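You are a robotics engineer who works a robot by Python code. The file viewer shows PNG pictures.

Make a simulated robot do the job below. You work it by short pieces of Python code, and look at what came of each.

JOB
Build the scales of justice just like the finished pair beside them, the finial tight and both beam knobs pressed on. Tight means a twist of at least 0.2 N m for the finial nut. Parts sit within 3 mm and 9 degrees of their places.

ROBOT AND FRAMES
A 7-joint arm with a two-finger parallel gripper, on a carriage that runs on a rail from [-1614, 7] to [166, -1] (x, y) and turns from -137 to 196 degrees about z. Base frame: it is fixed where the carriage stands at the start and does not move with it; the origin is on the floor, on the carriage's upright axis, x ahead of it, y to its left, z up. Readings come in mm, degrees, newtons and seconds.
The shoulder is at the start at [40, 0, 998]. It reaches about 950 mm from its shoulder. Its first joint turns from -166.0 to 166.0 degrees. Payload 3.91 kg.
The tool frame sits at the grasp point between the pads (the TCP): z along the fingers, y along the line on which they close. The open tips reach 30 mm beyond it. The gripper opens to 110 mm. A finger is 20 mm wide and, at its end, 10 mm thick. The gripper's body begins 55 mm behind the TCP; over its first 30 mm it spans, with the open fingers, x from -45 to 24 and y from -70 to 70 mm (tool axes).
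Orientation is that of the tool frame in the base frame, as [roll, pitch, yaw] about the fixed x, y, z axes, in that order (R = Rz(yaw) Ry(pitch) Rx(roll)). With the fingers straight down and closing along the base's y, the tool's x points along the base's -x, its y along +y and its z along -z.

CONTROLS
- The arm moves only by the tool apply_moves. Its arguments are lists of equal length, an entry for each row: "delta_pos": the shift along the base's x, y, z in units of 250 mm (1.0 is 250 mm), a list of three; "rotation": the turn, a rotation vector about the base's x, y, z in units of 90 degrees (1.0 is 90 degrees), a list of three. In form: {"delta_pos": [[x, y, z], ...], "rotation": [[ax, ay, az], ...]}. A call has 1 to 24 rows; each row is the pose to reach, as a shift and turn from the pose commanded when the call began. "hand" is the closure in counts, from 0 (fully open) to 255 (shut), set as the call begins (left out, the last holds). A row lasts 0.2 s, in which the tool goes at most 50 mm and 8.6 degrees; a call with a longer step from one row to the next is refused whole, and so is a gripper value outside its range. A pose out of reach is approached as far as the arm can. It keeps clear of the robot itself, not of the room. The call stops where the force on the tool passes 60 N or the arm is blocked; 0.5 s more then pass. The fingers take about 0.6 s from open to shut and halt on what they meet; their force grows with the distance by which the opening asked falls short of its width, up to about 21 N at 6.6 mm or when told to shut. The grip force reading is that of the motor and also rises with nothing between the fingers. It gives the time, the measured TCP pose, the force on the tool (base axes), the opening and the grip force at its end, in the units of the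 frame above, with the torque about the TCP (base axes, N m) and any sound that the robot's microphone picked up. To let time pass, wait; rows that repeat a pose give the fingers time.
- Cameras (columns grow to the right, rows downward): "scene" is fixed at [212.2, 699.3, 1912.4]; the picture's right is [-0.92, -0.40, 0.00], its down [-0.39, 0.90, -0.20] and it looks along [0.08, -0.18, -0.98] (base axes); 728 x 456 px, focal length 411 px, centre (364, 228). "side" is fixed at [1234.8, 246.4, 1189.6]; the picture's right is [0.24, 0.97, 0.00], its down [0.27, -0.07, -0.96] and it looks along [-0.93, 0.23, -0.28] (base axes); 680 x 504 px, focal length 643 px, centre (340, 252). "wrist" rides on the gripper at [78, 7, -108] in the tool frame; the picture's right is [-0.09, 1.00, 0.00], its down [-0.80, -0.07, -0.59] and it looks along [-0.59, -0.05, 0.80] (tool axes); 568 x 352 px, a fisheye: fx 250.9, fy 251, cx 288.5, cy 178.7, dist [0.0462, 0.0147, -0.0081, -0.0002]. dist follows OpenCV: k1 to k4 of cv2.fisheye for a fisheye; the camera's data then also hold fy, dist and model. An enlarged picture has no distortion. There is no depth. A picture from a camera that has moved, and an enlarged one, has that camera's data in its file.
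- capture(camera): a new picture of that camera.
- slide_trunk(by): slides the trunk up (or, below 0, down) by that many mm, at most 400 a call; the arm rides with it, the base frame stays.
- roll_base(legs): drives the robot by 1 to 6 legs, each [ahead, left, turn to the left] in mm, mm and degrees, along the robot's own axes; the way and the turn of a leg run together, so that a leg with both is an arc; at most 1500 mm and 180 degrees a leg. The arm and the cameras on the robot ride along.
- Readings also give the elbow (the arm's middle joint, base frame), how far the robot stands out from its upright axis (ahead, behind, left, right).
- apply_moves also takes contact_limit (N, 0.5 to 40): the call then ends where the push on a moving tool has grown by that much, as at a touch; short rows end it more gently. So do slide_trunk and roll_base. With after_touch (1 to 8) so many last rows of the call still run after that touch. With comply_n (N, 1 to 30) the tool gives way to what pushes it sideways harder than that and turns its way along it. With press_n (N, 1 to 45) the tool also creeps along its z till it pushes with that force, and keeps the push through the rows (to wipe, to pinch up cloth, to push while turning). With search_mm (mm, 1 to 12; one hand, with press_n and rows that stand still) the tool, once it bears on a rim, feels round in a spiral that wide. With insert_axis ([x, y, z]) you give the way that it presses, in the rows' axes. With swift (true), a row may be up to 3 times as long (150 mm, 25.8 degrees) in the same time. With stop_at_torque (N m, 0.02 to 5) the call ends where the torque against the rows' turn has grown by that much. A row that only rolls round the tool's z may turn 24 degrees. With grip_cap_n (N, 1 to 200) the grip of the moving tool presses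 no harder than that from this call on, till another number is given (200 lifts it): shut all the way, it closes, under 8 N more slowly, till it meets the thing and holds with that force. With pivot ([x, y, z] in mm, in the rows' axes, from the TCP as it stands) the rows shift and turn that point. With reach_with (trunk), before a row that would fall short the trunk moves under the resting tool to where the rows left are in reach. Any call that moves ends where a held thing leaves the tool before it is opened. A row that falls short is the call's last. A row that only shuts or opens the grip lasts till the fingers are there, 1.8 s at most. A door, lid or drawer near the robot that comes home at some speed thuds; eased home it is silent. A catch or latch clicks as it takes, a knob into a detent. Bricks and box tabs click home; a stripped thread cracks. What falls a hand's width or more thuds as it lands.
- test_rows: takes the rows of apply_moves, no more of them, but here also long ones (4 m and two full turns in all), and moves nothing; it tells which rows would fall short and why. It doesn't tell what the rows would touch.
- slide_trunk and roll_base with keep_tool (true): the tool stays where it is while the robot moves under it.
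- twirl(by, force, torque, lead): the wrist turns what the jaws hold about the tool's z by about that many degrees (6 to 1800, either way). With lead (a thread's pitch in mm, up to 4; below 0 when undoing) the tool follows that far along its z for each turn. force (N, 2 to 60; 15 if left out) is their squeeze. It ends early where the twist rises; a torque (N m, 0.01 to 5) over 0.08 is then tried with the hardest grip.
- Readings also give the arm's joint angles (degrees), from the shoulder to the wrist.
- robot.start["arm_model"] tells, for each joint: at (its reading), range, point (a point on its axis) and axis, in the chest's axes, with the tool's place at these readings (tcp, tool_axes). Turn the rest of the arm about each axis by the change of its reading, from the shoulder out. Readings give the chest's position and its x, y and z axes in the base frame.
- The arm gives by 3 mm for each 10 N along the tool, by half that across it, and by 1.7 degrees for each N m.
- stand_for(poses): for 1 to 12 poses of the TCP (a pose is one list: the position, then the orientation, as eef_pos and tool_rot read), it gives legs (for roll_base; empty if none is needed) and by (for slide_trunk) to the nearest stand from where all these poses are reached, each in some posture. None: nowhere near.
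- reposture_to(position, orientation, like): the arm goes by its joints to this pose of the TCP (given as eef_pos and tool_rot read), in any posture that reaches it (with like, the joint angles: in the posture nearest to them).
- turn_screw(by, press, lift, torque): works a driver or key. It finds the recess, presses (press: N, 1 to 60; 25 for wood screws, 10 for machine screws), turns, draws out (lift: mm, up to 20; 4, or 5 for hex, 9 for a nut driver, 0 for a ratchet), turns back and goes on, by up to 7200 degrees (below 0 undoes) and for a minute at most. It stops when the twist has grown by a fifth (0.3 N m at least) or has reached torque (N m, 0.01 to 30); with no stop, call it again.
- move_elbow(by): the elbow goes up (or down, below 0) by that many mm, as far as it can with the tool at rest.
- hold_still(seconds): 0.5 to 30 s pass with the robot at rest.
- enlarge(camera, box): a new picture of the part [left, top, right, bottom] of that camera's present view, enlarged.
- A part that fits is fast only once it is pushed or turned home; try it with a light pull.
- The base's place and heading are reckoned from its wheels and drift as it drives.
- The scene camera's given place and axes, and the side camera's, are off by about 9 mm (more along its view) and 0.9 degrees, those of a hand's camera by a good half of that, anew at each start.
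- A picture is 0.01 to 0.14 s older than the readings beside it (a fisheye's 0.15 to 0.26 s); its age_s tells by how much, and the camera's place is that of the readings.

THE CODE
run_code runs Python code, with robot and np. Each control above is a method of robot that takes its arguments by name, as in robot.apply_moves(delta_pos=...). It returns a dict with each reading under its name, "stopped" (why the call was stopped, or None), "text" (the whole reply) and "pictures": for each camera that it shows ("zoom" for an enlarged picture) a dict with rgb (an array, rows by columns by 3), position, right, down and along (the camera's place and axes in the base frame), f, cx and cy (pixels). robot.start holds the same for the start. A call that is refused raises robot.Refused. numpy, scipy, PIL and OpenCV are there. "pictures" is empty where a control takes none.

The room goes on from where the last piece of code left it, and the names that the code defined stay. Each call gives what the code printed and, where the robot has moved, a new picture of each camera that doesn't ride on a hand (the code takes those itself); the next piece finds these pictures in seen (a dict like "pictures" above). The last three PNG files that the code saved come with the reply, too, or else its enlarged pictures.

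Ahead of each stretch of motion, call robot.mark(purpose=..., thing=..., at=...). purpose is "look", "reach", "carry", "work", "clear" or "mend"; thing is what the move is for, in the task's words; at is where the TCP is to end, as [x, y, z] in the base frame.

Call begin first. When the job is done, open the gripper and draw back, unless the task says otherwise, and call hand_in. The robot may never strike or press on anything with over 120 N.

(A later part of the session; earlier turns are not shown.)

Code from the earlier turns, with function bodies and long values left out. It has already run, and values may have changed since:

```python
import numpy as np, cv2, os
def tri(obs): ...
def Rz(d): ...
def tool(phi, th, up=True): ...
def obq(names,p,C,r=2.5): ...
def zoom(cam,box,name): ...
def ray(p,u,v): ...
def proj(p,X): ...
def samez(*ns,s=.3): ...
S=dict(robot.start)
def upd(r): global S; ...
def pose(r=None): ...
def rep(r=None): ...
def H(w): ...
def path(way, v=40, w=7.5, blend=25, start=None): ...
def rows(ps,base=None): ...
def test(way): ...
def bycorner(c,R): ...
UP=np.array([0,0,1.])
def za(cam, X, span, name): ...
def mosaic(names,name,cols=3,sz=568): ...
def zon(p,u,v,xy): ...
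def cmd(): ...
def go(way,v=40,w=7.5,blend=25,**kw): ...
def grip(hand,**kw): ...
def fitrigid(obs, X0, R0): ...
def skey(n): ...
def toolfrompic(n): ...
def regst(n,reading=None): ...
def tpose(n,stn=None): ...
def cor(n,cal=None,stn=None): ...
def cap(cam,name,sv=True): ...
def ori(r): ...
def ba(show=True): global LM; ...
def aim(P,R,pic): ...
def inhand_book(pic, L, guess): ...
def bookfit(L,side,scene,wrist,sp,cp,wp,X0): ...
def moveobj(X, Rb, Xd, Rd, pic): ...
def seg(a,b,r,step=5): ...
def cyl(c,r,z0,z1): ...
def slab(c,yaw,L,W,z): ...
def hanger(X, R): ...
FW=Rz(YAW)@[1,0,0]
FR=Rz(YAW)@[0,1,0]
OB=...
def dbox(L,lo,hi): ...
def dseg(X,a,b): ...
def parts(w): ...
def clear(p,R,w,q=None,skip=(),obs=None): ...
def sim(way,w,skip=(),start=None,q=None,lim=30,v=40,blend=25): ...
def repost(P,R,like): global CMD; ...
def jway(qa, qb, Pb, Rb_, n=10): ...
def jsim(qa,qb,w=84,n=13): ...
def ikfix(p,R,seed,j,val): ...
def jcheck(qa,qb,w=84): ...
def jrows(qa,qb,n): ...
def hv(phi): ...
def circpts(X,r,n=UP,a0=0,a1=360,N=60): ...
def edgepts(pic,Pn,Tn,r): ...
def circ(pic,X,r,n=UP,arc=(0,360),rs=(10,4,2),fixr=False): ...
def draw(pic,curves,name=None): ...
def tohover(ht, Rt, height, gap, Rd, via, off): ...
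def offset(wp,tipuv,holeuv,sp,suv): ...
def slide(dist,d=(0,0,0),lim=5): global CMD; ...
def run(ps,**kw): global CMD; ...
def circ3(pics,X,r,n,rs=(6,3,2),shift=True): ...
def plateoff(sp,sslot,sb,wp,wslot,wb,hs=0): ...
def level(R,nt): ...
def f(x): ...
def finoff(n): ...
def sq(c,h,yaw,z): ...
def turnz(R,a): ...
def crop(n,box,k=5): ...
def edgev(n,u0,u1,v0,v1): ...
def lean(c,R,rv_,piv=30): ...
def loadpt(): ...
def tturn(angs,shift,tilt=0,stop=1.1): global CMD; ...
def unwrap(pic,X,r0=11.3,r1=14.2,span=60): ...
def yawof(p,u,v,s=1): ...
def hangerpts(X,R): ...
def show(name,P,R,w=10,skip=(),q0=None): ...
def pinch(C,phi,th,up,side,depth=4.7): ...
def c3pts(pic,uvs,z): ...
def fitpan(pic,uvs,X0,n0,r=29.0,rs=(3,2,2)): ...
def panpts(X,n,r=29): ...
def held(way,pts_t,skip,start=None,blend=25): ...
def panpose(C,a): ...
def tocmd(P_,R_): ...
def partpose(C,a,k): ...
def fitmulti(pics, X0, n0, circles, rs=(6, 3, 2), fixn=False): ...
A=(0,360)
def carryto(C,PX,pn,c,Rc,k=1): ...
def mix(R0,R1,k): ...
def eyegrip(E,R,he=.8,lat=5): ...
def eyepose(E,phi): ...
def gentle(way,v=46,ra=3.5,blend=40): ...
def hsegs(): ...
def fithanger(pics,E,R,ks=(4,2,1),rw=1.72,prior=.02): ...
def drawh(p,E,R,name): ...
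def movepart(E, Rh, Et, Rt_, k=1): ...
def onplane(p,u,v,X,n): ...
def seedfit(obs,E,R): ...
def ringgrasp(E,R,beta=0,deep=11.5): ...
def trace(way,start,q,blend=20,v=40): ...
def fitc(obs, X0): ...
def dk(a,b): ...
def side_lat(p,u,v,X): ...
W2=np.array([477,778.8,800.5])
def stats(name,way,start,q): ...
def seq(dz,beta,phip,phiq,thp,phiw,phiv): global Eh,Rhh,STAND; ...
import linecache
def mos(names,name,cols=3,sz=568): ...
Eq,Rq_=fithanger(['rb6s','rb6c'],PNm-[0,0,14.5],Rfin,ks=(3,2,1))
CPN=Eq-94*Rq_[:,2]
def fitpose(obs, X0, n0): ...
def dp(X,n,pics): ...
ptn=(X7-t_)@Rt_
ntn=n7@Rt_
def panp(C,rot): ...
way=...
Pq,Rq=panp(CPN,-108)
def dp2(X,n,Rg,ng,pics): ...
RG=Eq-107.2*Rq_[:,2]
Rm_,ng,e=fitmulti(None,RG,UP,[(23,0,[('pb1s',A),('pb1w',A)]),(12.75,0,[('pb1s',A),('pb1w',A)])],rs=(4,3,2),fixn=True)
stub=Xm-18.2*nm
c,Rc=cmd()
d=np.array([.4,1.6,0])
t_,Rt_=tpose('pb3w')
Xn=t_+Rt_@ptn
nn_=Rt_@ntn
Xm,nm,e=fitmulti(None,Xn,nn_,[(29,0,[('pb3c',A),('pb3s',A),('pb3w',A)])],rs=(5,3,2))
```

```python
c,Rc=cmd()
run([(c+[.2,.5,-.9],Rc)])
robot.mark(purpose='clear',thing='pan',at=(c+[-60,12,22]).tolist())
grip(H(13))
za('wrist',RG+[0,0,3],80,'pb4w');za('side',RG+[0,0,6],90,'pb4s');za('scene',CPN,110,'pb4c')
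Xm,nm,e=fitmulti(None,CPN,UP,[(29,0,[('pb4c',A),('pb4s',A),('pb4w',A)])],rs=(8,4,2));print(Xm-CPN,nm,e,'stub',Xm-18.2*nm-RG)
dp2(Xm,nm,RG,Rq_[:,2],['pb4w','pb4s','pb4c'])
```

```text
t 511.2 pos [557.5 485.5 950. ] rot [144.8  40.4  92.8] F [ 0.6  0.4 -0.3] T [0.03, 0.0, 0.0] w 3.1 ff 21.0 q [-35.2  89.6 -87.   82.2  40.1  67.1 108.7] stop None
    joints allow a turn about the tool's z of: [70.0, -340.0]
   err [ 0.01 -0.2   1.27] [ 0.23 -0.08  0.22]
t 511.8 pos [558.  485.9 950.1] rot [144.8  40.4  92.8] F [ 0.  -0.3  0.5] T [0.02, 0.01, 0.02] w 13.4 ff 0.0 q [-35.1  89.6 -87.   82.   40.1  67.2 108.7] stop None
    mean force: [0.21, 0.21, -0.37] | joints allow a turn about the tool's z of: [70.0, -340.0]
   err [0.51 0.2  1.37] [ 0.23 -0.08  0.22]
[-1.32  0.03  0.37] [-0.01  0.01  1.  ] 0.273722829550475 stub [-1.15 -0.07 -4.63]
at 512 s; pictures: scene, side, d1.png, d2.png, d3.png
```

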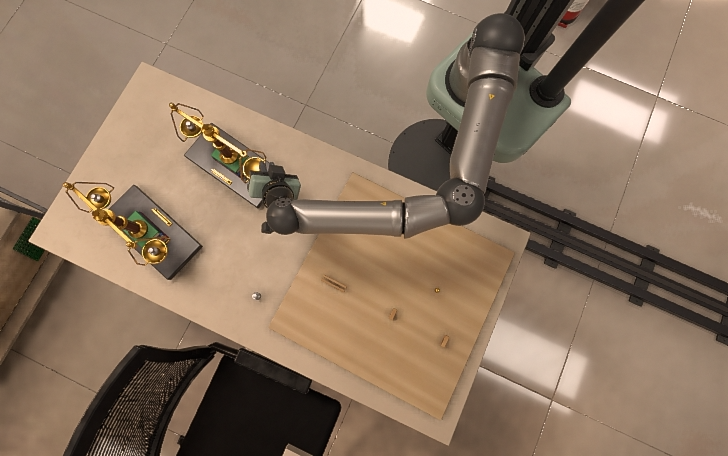

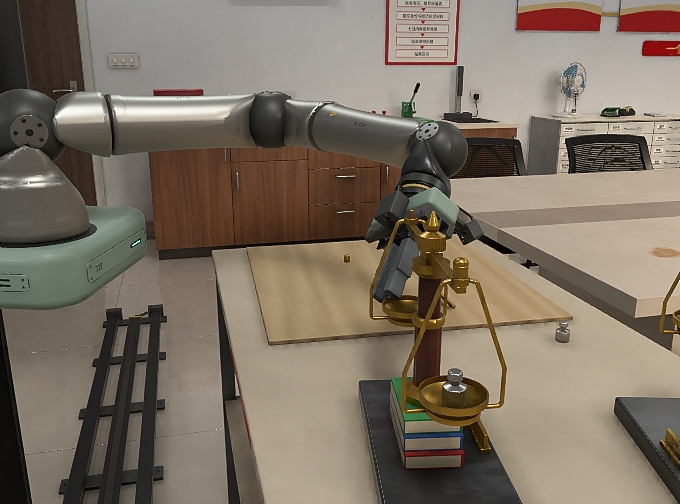

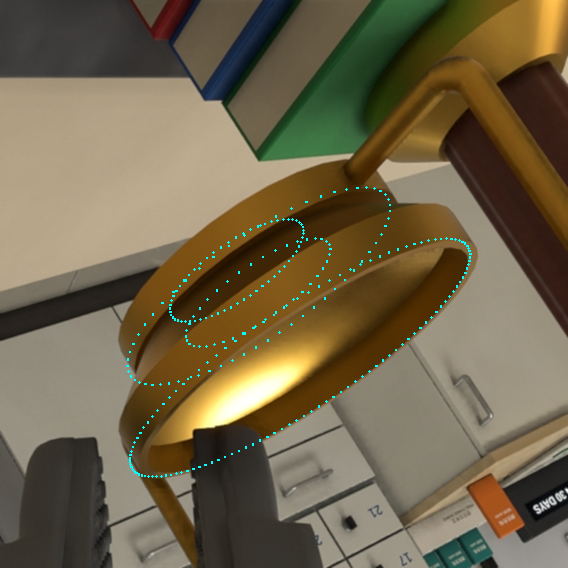

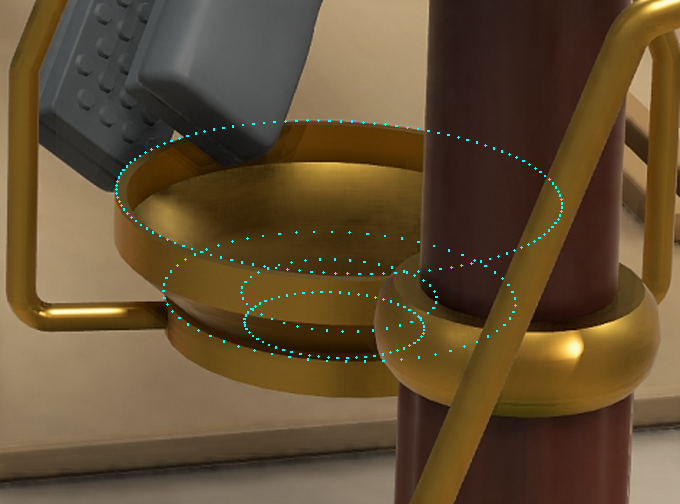

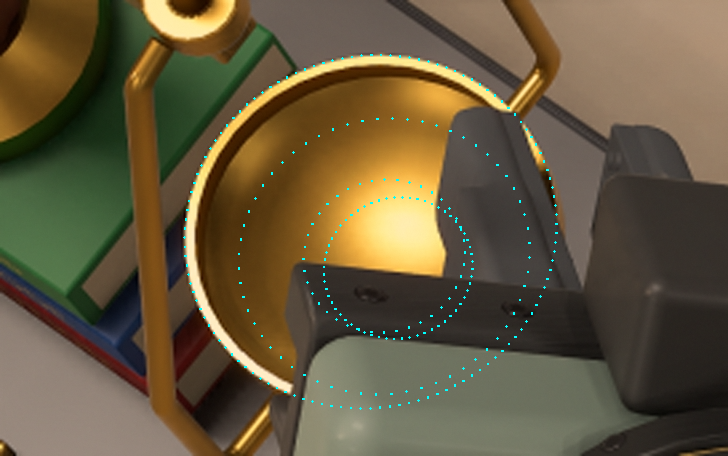

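```python
OB['pan1']=panpts(Xm,nm);CPm=Xm.copy()
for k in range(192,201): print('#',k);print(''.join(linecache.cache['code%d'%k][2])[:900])
za('scene',W2+[0,0,15],80,'w2c');za('side',W2+[0,0,15],80,'w2s')
```

```text
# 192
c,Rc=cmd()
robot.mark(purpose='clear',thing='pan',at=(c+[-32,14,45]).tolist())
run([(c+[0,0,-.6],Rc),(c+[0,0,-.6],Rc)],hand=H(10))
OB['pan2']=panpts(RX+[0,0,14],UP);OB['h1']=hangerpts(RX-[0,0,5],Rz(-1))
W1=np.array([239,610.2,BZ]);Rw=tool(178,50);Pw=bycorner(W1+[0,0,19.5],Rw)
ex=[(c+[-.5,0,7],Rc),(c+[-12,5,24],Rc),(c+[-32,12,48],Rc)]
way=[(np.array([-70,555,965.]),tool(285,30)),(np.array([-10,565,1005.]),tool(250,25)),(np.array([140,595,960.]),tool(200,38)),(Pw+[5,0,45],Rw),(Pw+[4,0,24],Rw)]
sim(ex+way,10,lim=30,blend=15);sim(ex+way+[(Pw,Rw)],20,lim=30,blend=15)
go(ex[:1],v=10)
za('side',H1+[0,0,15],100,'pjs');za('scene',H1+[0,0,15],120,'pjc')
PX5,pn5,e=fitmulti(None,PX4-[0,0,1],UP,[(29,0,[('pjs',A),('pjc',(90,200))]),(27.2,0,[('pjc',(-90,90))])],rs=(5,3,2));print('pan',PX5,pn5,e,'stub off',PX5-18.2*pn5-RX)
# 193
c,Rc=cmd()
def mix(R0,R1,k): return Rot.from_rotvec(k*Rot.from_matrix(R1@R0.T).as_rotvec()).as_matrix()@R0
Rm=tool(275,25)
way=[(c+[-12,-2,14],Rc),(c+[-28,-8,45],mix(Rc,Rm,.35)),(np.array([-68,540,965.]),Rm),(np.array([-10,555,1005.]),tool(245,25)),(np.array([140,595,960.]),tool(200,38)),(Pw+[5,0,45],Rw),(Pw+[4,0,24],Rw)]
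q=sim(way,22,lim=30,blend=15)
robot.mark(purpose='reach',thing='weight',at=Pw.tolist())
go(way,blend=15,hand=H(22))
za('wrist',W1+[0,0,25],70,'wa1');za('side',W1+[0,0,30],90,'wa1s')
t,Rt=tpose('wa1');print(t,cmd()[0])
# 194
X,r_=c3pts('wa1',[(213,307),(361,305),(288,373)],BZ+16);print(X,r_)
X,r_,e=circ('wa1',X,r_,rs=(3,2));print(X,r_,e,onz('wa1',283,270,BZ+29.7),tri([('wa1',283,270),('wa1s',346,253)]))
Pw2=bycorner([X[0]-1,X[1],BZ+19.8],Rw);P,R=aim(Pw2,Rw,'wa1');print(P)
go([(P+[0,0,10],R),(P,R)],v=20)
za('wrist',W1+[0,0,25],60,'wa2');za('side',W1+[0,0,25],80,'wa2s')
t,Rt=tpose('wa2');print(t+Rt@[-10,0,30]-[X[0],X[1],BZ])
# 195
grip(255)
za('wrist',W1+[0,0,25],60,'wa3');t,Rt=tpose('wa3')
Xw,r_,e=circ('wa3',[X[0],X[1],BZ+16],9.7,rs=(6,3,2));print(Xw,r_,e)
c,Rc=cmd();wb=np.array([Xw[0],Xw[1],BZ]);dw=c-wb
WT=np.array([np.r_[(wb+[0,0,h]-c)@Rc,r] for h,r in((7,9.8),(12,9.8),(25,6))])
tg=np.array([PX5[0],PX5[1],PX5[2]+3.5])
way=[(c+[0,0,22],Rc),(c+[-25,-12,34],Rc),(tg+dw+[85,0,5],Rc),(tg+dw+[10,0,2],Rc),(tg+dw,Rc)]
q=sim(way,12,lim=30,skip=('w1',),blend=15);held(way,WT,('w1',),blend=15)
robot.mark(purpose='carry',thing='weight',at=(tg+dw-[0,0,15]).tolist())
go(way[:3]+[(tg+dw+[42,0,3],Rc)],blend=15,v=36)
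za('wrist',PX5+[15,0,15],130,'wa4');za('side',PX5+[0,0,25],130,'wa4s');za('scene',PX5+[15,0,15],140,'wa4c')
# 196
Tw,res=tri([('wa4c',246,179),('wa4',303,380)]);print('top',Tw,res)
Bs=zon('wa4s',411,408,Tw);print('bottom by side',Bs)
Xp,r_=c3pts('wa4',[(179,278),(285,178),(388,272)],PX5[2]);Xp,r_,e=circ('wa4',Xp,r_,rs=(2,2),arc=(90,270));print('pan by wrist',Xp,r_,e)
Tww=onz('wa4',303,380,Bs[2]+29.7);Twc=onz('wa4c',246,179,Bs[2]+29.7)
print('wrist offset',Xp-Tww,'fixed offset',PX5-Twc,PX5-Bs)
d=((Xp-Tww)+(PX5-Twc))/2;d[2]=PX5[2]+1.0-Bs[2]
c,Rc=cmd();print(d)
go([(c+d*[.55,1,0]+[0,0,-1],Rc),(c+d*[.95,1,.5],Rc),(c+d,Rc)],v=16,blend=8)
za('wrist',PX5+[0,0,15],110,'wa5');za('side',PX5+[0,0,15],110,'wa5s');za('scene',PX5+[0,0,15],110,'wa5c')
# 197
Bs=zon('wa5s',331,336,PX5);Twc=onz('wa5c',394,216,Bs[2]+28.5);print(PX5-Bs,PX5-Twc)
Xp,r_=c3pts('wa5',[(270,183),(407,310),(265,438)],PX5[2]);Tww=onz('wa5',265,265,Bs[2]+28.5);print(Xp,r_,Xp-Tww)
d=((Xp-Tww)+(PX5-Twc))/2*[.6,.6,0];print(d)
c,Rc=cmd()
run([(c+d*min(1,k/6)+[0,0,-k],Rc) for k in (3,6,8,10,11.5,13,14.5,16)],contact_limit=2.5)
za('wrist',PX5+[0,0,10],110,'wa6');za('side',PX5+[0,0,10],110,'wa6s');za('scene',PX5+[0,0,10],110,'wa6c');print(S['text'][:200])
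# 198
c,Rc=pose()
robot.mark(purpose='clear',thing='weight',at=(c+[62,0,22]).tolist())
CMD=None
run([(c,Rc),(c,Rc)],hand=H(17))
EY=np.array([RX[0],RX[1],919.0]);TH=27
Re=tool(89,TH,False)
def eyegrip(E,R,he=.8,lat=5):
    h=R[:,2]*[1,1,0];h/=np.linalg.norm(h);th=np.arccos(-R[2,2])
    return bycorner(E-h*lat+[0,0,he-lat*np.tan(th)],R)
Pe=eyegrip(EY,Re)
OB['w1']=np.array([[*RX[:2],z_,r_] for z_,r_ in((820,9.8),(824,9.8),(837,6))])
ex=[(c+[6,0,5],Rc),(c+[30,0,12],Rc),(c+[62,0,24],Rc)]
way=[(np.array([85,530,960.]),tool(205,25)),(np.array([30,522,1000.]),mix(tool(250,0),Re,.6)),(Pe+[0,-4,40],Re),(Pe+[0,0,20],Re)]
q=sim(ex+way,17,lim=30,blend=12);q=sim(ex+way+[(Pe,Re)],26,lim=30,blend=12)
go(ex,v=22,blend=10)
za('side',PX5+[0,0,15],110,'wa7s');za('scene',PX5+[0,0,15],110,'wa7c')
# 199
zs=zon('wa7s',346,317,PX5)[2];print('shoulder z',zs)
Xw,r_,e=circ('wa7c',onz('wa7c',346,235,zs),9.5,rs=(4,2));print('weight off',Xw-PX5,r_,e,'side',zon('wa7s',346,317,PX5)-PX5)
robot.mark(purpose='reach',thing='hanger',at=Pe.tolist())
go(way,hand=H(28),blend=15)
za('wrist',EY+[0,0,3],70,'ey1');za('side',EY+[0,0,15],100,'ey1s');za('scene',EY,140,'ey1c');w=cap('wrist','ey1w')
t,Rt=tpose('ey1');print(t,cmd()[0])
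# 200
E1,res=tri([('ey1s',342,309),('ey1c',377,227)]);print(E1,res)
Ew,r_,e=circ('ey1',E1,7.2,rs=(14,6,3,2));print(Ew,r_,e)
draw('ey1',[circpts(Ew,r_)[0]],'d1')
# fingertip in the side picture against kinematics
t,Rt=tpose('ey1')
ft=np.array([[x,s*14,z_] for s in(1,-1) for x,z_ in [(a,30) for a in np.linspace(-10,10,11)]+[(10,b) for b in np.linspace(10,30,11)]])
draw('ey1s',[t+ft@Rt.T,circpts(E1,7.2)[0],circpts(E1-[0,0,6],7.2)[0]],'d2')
at 512 s; pictures: w2c.png, w2s.png
```

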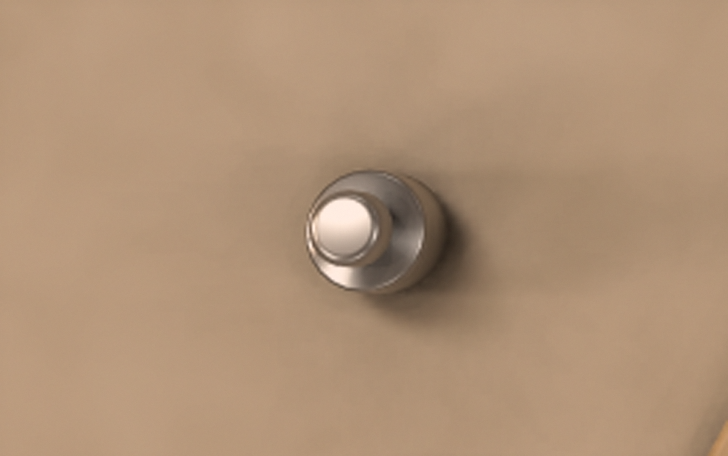

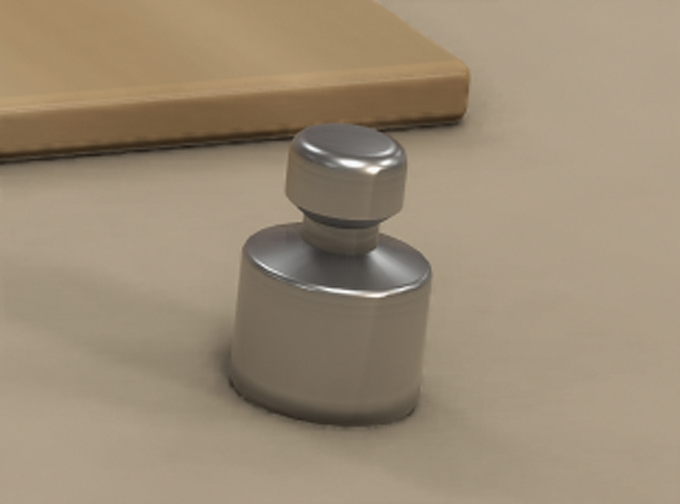

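```python
Wt,e=tri([('w2c',343,226),('w2s',350,143)]);print(Wt,e);W2=Wt-[0,0,29.7]
c,Rc=cmd()
Rw=tool(25,47,False);Pw=bycorner(W2+[0,0,19.8],Rw)
ex=[(c+[-1.5,0,9],Rc),(c+[-16,6,21],Rc),(c+[-50,26,30],Rc)]
way=[(np.array([455,650,960.]),mix(Rc,Rw,.55)),(Pw+[-3,-8,55],Rw),(Pw+[0,0,22],Rw)]
qa=sim(ex+way+[(Pw,Rw)],22,blend=12);sim(ex[:2],13,blend=12)
Q=trace(ex+way,cmd(),np.array(S['joint angles']));print(Q[:,5].round(),Q[:,-1].round())
for phi in(-10,0,-25):
    Rv=tool(phi,47,False);Pv=bycorner(CPm+[0,0,-12+19.8],Rv)
    wv=[(Pw+[0,0,45],Rw),(Pv-FW*95+[0,25,22],mix(Rw,Rv,.9)),(Pv-FW*45+[0,0,17],Rv),(Pv+[0,0,15.5],Rv),(Pv,Rv)]
    sim(wv,17,skip=('w2',),start=(Pw,Rw),q=qa,blend=15)
```

```text
[477.02 778.77 828.53] [np.float64(0.1509518051740228), np.float64(0.15095180517368692)]
17 rows; ik err 0.0 margin 29 jump 7 q [-31.05  88.67 -64.9   52.64  36.21  32.81  50.9 ] {'w2': (0.5, 'tip+', 16), 'pan1': (11.4, 'tip+', 0), 'h2': (18.4, 'tip+', 0)}
2 rows; ik err 0.0 margin 29 jump 1 q [-36.8   88.6  -87.99  82.32  39.12  69.13 108.8 ] {'pan1': (9.3, 'tip+', 0), 'h2': (18.7, 'tip+', 0)}
[68. 71. 72. 69. 66. 63. 60. 57. 53. 50. 46. 42. 39. 36. 34. 33. 33.] [1102. 1109. 1110. 1109. 1110. 1111. 1113. 1116. 1121. 1124. 1126. 1128. 1131. 1134. 1134. 1117. 1107.]
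13 rows; ik err 0.0 margin 31 jump 8 q [-36.42  71.05 -72.28  97.46  36.8   31.69  48.88] {'pan1': (10.2, 'tip-', 12), 'h2': (5.6, 'fin-', 11), 'beam': (21.3, 'motor', 12)}
13 rows; ik err 0.0 margin 31 jump 9 q [-35.36  63.66 -66.31 103.27  36.83  19.31  37.75] {'pan1': (10.0, 'tip-', 12), 'h2': (3.6, 'fin-', 11), 'beam': (21.6, 'motor', 12)}
12 rows; ik err 0.0 margin 31 jump 7 q [-33.97  78.02 -77.34  87.36  34.91  49.19  64.19] {'pan1': (10.3, 'tip+', 11), 'h2': (4.3, 'fin+', 10), 'beam': (20.9, 'motor', 11)}
at 512 s; pictures: none, as the robot has not moved
```

```python
robot.mark(purpose='clear',thing='pan',at=ex[-1][0].tolist())
go(ex[:2],v=12,blend=5)
c,Rc=cmd()
robot.mark(purpose='reach',thing='weight',at=Pw.tolist())
go(ex[2:]+way,blend=15,hand=H(22))
za('wrist',W2+[0,0,25],70,'wb1w');za('side',W2+[0,0,28],90,'wb1s');za('scene',W2+[0,0,28],90,'wb1c')
t_,Rt_=tpose('wb1w');print(t_,cmd()[0])
def dw_(Wb,pics,w):
    t_,Rt_=tpose(pics[0]);tips=np.array([t_+Rt_@[sx*10,sy,30] for sx in(-1,1) for sy in(-w/2,w/2)])
    for i,p in enumerate(pics): draw(p,[tips,circpts(Wb,9.7,UP)[0],circpts(Wb+[0,0,16],9.7,UP)[0],circpts(Wb+[0,0,28.3],5.9,UP)[0]],'d%d'%(i+1))
dw_(W2,['wb1w','wb1s','wb1c'],22)
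```

```text
t 512.9 pos [540.9 491.4 968.7] rot [144.8  40.4  92.8] F [-0.1  0.   0.4] T [-0.01, 0.05, -0.02] w 13.4 ff 0.1 q [-36.9  88.1 -88.   82.5  38.8  69.  108.8] stop None
    joints allow a turn about the tool's z of: [70.0, -340.0]
   err [-0.59 -0.3  -1.03] [ 0.23 -0.08  0.22]
t 516.5 pos [463.9 772.7 869.1] rot [-179.8   46.8 -155. ] F [0.2 1.5 0.1] T [0.0, 0.05, 0.01] w 22.1 ff 0.1 q [-31.3  85.7 -64.8  53.5  35.3  34.5  49.4] stop None
    joints allow a turn about the tool's z of: [130.0, -260.0]
   err [0.59 0.32 0.7 ] [-0.21  0.12 -0.15]
[463.89 773.12 869.72] [463.31 772.38 868.4 ]
at 516 s; pictures: scene, side, d1.png, d2.png, d3.png
```

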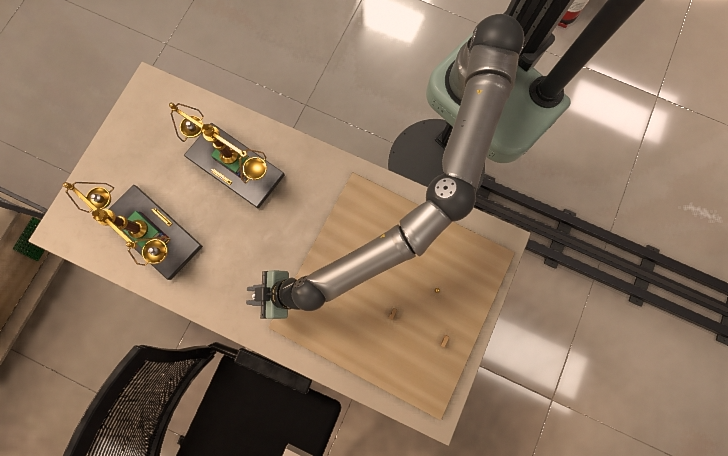

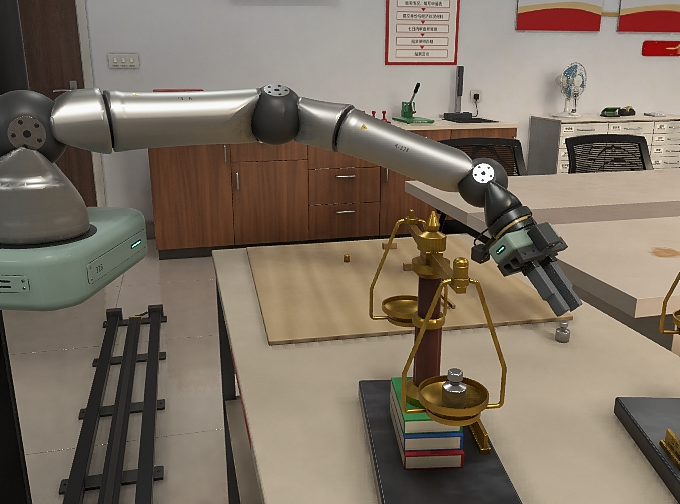

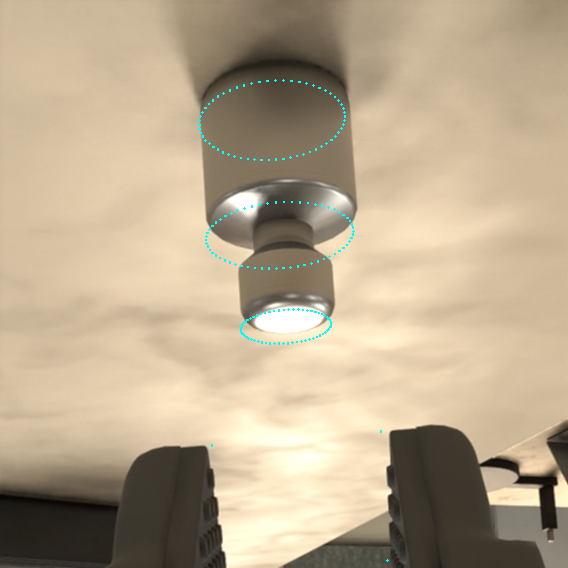

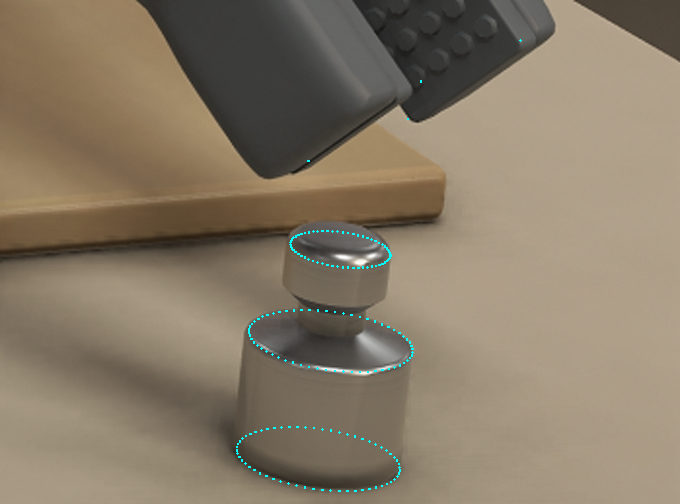

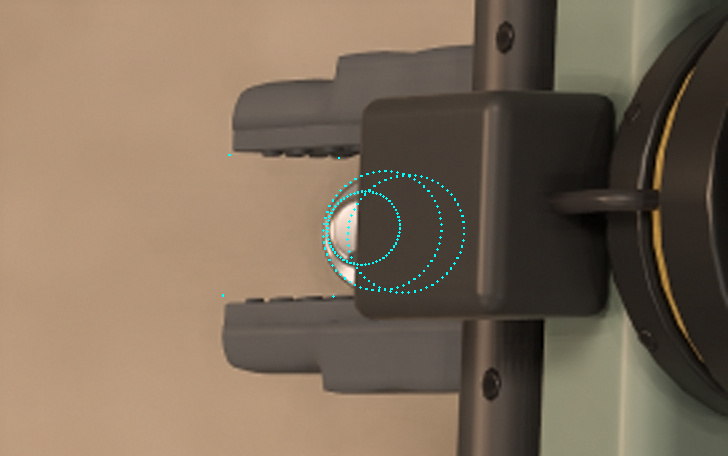

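```python
c,Rc=cmd()
go([(c+[-.6,-.3,-23],Rc)],v=14)
za('wrist',W2+[0,0,22],60,'wb2w');za('side',W2+[0,0,22],80,'wb2s');za('scene',W2+[0,0,22],80,'wb2c')
t_,Rt_=tpose('wb2w');print(t_,t_+Rt_@[10,0,30]-W2)
dw_(W2,['wb2w','wb2s','wb2c'],22)
```

```text
t 517.5 pos [462.8 773.2 848. ] rot [-180.    46.8 -155.1] F [-0.1  0.1 -0.9] T [0.02, 0.01, -0.03] w 22.1 ff 0.1 q [-30.9  87.8 -64.6  52.3  35.3  33.6  51. ] stop None
    joints allow a turn about the tool's z of: [130.0, -270.0]
   err [0.09 1.12 2.6 ] [-0.08  0.18 -0.1 ]
[462.65 772.8  848.05] [-0.77  0.33 21.37]
at 518 s; pictures: scene, side, d1.png, d2.png, d3.png
```

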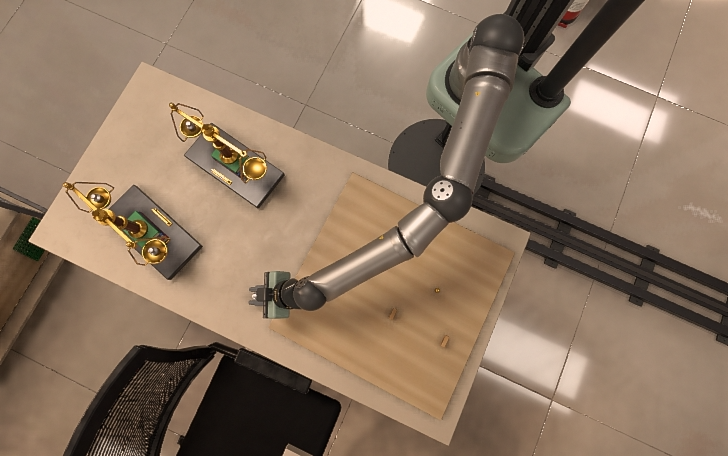

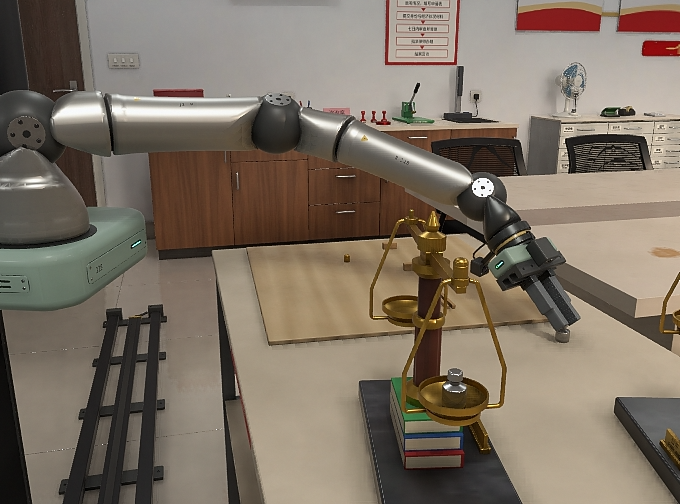

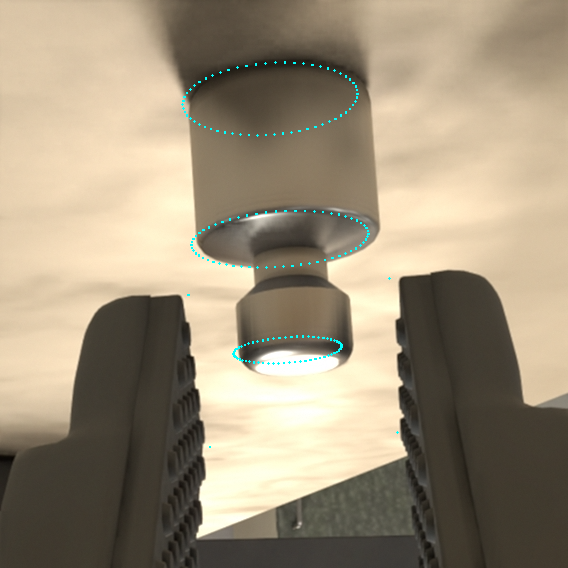

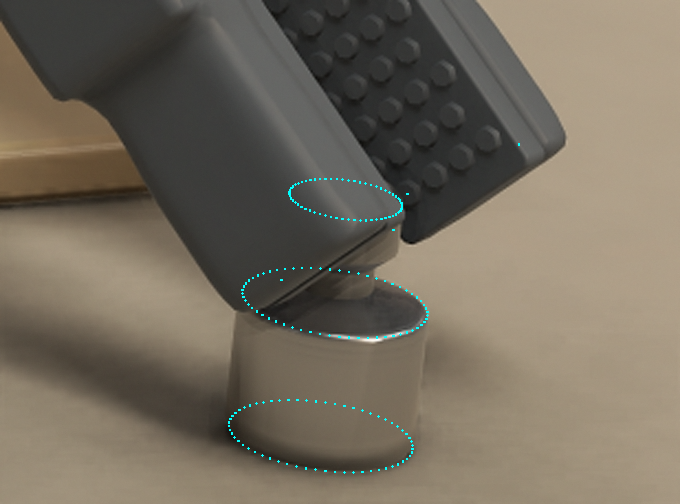

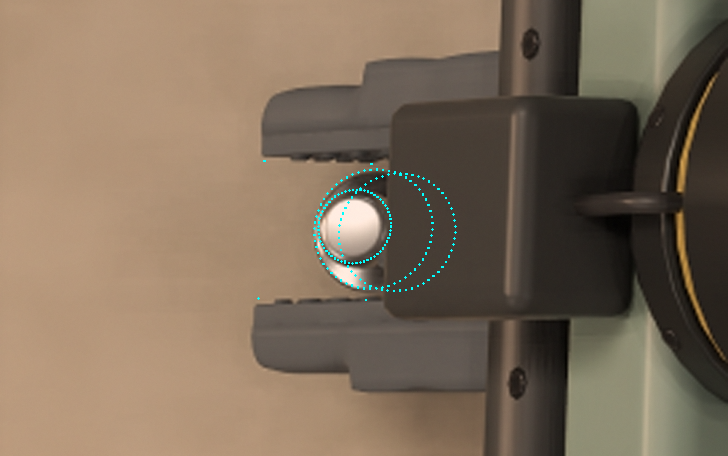

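```python
grip(255)
za('wrist',W2+[0,0,22],60,'wb3w');za('side',W2+[0,0,22],80,'wb3s');za('scene',W2+[0,0,22],80,'wb3c')
t_,Rt_=tpose('wb3w');print(t_,t_+Rt_@[10,0,30]-W2)
dw_(W2,['wb3w','wb3s','wb3c'],11.8)
```

```text
t 518.1 pos [462.9 773.1 848.1] rot [-180.    46.8 -155.1] F [-0.4  0.2 -0.8] T [0.01, 0.01, 0.03] w 11.2 ff 20.8 q [-30.9  87.8 -64.6  52.4  35.4  33.6  51. ] stop None
    mean force: [0.48, 0.11, 0.09] | joints allow a turn about the tool's z of: [130.0, -270.0]
   err [0.19 1.02 2.7 ] [-0.08  0.18 -0.1 ]
[462.7  772.72 848.21] [-0.73  0.24 21.53]
at 518 s; pictures: scene, side, d1.png, d2.png, d3.png
```

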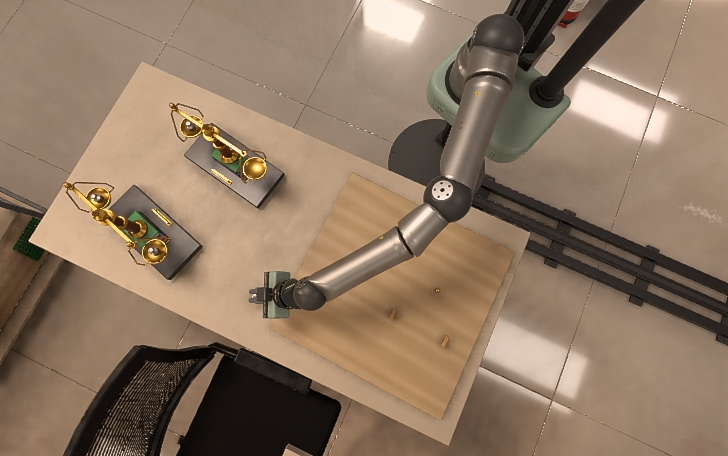

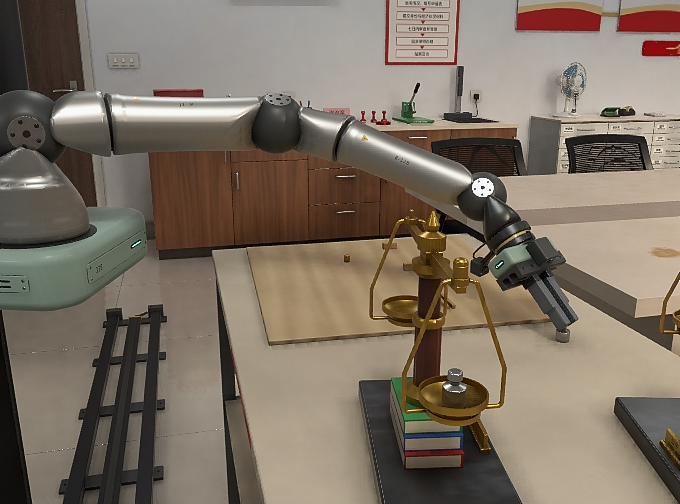

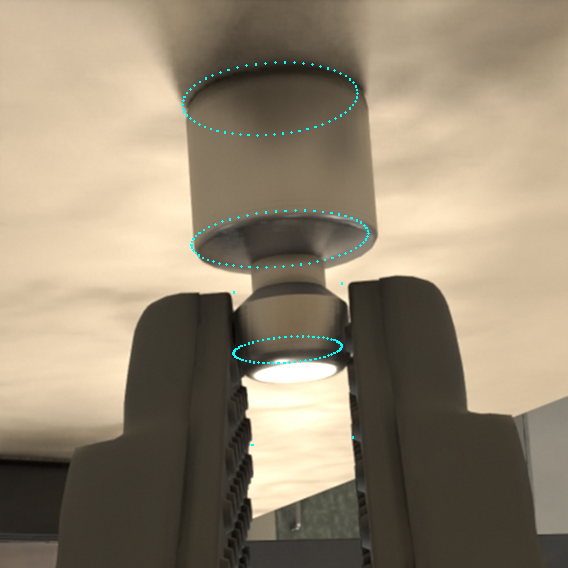

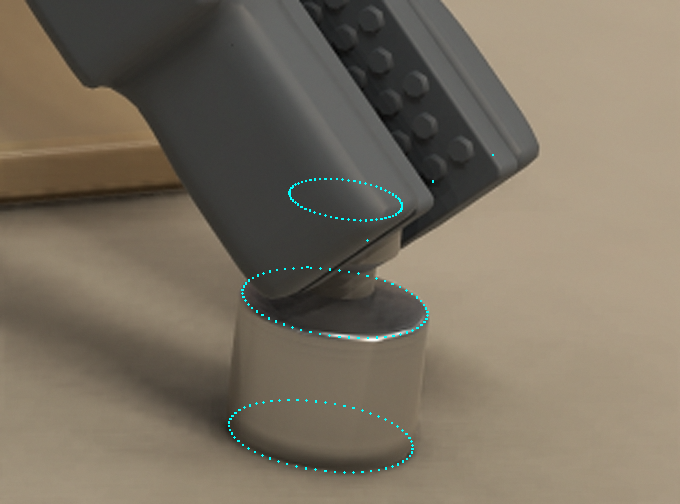

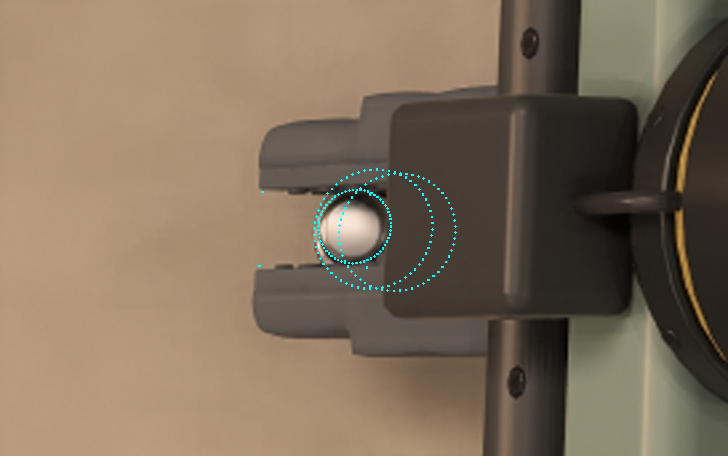

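```python
za('side',CPN,110,'pc1s');za('scene',CPN,110,'pc1c')
CPm,nm,e=fitmulti(None,CPm,UP,[(29,0,[('pc1c',A),('pc1s',A)])],rs=(5,3,2));print(CPm,nm,e,CPm-CPN)
Wh=(W2+[-.3,.3,.8]-t_)@Rt_
c,Rc=cmd();Rv=Rz(-12-25)@Rc
def wpose(B): return np.array(B)-Rv@Wh
WT=np.array([np.r_[Wh+(UP*h)@Rt_,r] for h,r in((7,9.8),(12,9.8),(25,6))])
wv=[(c+[0,0,45],Rc),(wpose(CPm-FW*100+FR*22+[0,0,12]),mix(Rc,Rv,.9)),(wpose(CPm-FW*50+[0,0,7]),Rv),(wpose(CPm+[0,0,5]),Rv)]
sim(wv,11.2,skip=('w2',),blend=15);held(wv,WT,('w2',),blend=15)
robot.mark(purpose='carry',thing='weight',at=wpose(CPm-[0,0,12]).tolist())
go(wv[:3],blend=15,v=36)
Bp=pose()[0]+pose()[1]@Wh;print(Bp-CPm)
za('wrist',CPm+[-20,4,10],130,'wc1w');za('side',CPm+[-20,4,10],120,'wc1s');za('scene',CPm+[-20,4,10],130,'wc1c')
t_,Rt_=tpose('wc1w');Bp=t_+Rt_@Wh;print(Bp-CPm,(Bp-CPm)@FR)
def dw2(Wb,pics):
    for i,p in enumerate(pics): draw(p,[circpts(Wb,9.7,UP)[0],circpts(Wb+[0,0,16],9.7,UP)[0],circpts(Wb+[0,0,28.3],5.9,UP)[0],circpts(CPm,29,UP,N=120)[0]],'d%d'%(i+1))
dw2(Bp,['wc1w','wc1s','wc1c'])
```

```text
[597.95 490.07 929.26] [-0.01  0.01  1.  ] 0.2421999311942007 [-1.25  0.    0.33]
12 rows; ik err 0.0 margin 31 jump 9 q [-36.66  70.58 -74.17  96.1   35.13  35.22  50.91] {'pan1': (27.0, 'tip-', 10), 'h2': (5.6, 'fin-', 11), 'beam': (19.9, 'fin+', 11)}
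held part {'pan1': (8.0, 10), 'h2': (17.1, 10)}
t 521.0 pos [531.7 502.5 984.2] rot [179.8  46.9 168.2] F [-0.4 -0.6 -0.7] T [-0.01, 0.01, 0.04] w 11.2 ff 20.8 q [-44.   70.4 -76.6  99.   34.3  38.4  53.9] stop None
    joints allow a turn about the tool's z of: [140.0, -290.0]
   err [-1.85 -0.19 -0.57] [0.15 0.07 0.35]
[-51.03   9.27   6.41]
[-51.37   9.46   7.22] -0.19817402992855146
at 521 s; pictures: scene, side, d1.png, d2.png, d3.png
```

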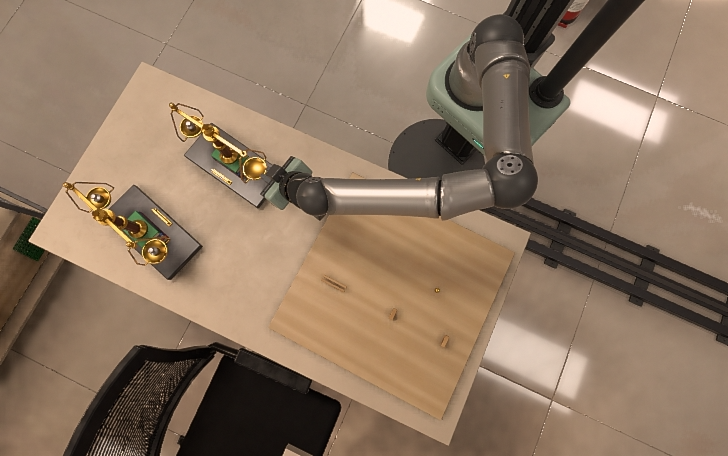

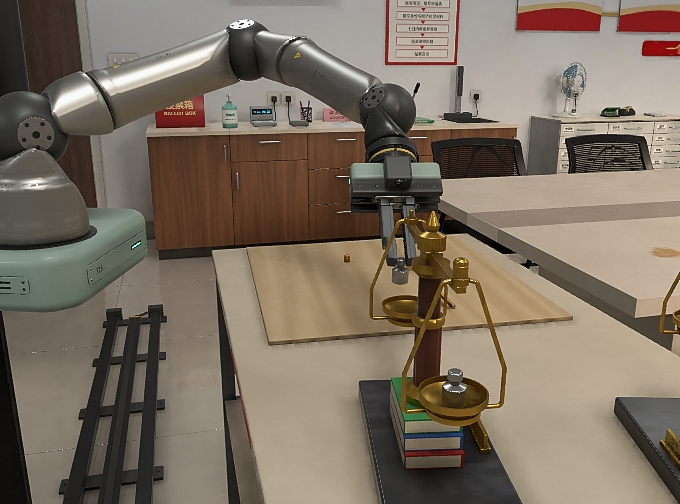

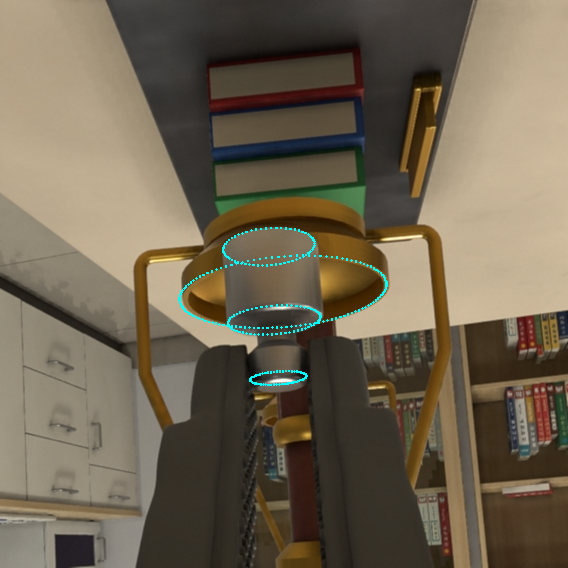

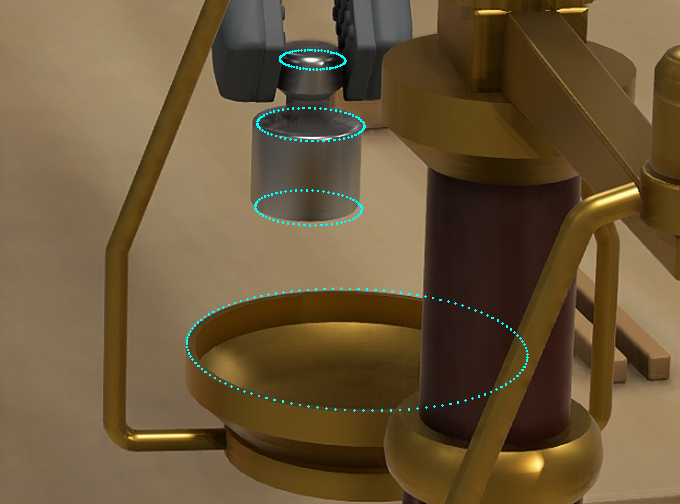

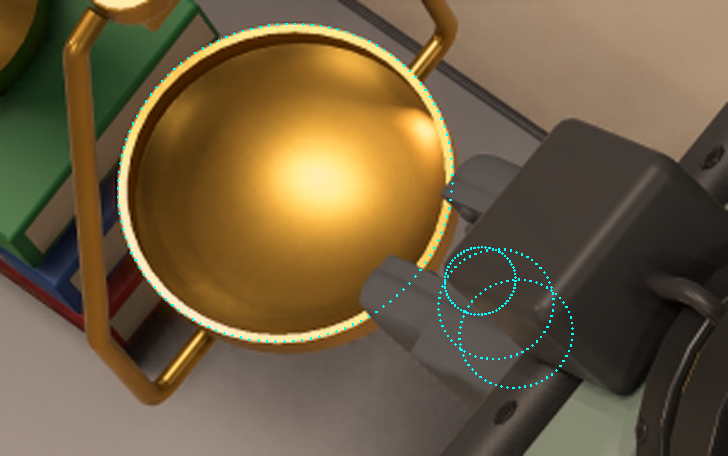

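```python
c,Rc=cmd();off=c-Bp
wv=[(CPm-FW*32+[0,0,4]+off,Rc),(CPm-FW*10+[0,0,3]+off,Rc),(CPm-FW*1.0+[0,0,-2]+off,Rc),(CPm-FW*1.0+[0,0,-6]+off,Rc)]
sim(wv,11.2,skip=('w2',),blend=4,v=16);held(wv,WT,('w2',),blend=4)
go(wv,blend=4,v=16)
za('wrist',CPm+[0,0,8],100,'wc2w');za('side',CPm+[0,0,8],100,'wc2s');za('scene',CPm+[0,0,8],100,'wc2c')
t_,Rt_=tpose('wc2w');Bp=t_+Rt_@Wh;print(Bp-CPm,(Bp-CPm)@FR)
dw2(Bp,['wc2w','wc2s','wc2c'])
```

```text
6 rows; ik err 0.0 margin 47 jump 2 q [-36.25  71.47 -73.35  96.05  35.72  34.4   51.2 ] {'pan1': (17.2, 'tip+', 5), 'h2': (7.9, 'fin+', 4), 'beam': (22.9, 'motor', 5)}
held part {'pan1': (6.0, 2), 'h2': (14.2, 2)}
t 522.5 pos [583.6 492.1 972.2] rot [179.8  46.9 168.2] F [ 0.  -0.7 -0.1] T [0.0, 0.02, 0.0] w 11.2 ff 21.3 q [-36.5  70.3 -73.7  96.2  34.8  34.6  51. ] stop None
    joints allow a turn about the tool's z of: [140.0, -290.0]
   err [-0.33 -1.32  0.66] [0.15 0.07 0.35]
[ 0.61  0.1  -4.83] 0.20833831957272805
at 523 s; pictures: scene, side, d1.png, d2.png, d3.png
```

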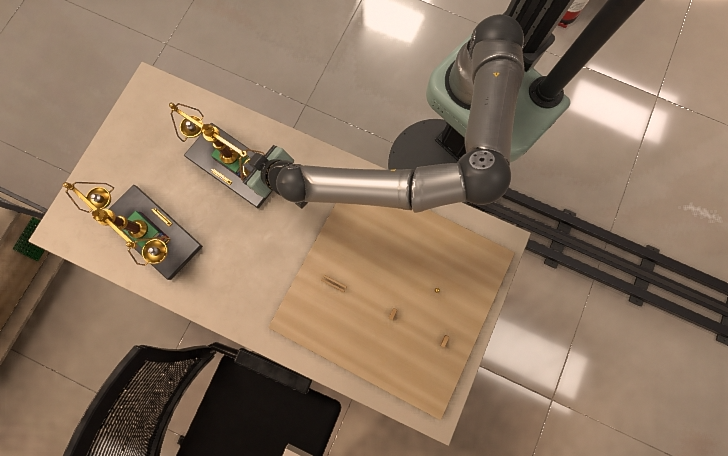

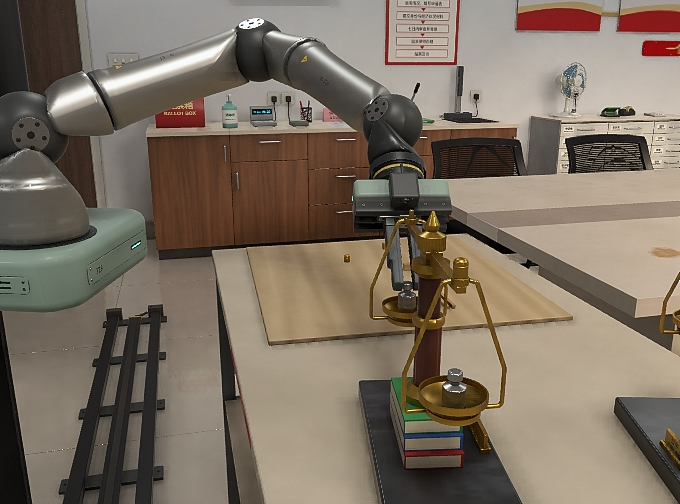

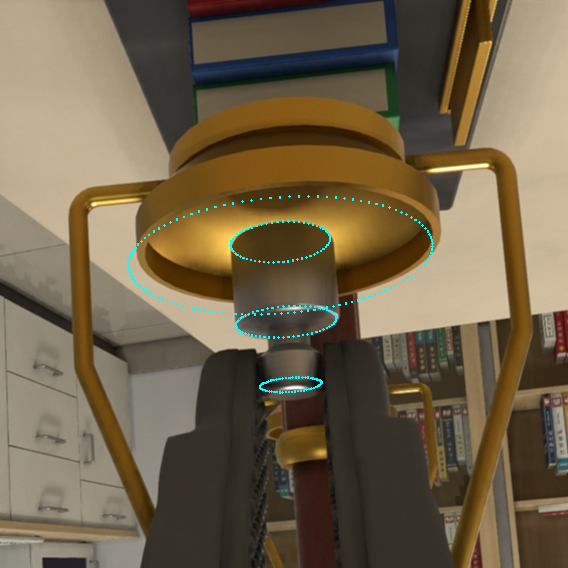

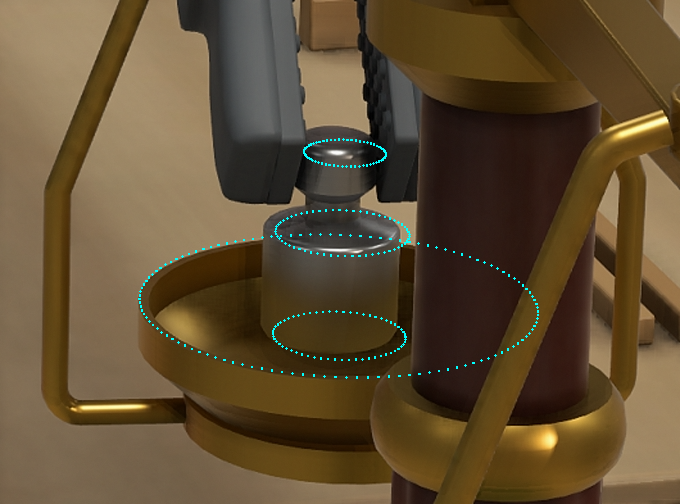

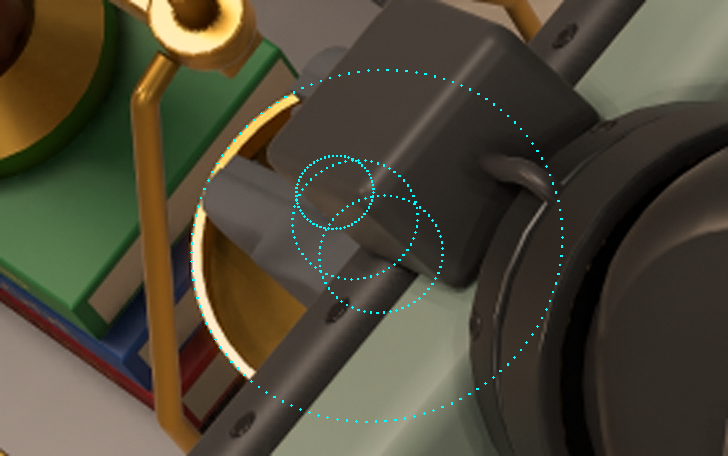

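```python
def tipsof(pic,w):
    t,Rt=tpose(pic);return np.array([t+Rt@[x,s*w/2,z] for s in(1,-1) for x,z in [(a,30) for a in np.linspace(-10,10,6)]+[(-10,b) for b in np.linspace(10,30,6)]]+[t+Rt@[-10,s*y,30] for s in(1,-1) for y in np.linspace(w/2,w/2+10,4)])
draw('wc2c',[tipsof('wc2w',11.2)],'d1');draw('wb3c',[tipsof('wb3w',11.2)],'d2');draw('wc1c',[tipsof('wc1w',11.2)],'d3')
a,e=tri([('wc2w',286,320),('wc2s',332.5,227)]);b,e2=tri([('wc2w',287.5,240),('wc2s',339,306)]);print(a-b,(a-b)@FW,(a-b)@FR,e,e2)
```

```text
[ 3.59 -2.51 13.96] 3.993315630253254 -1.8016921867599045 [np.float64(0.5931873874775238), np.float64(0.5931873874775188)] [np.float64(0.3437360802726625), np.float64(0.3437360802727783)]
at 523 s; pictures: d1.png, d2.png, d3.png
```

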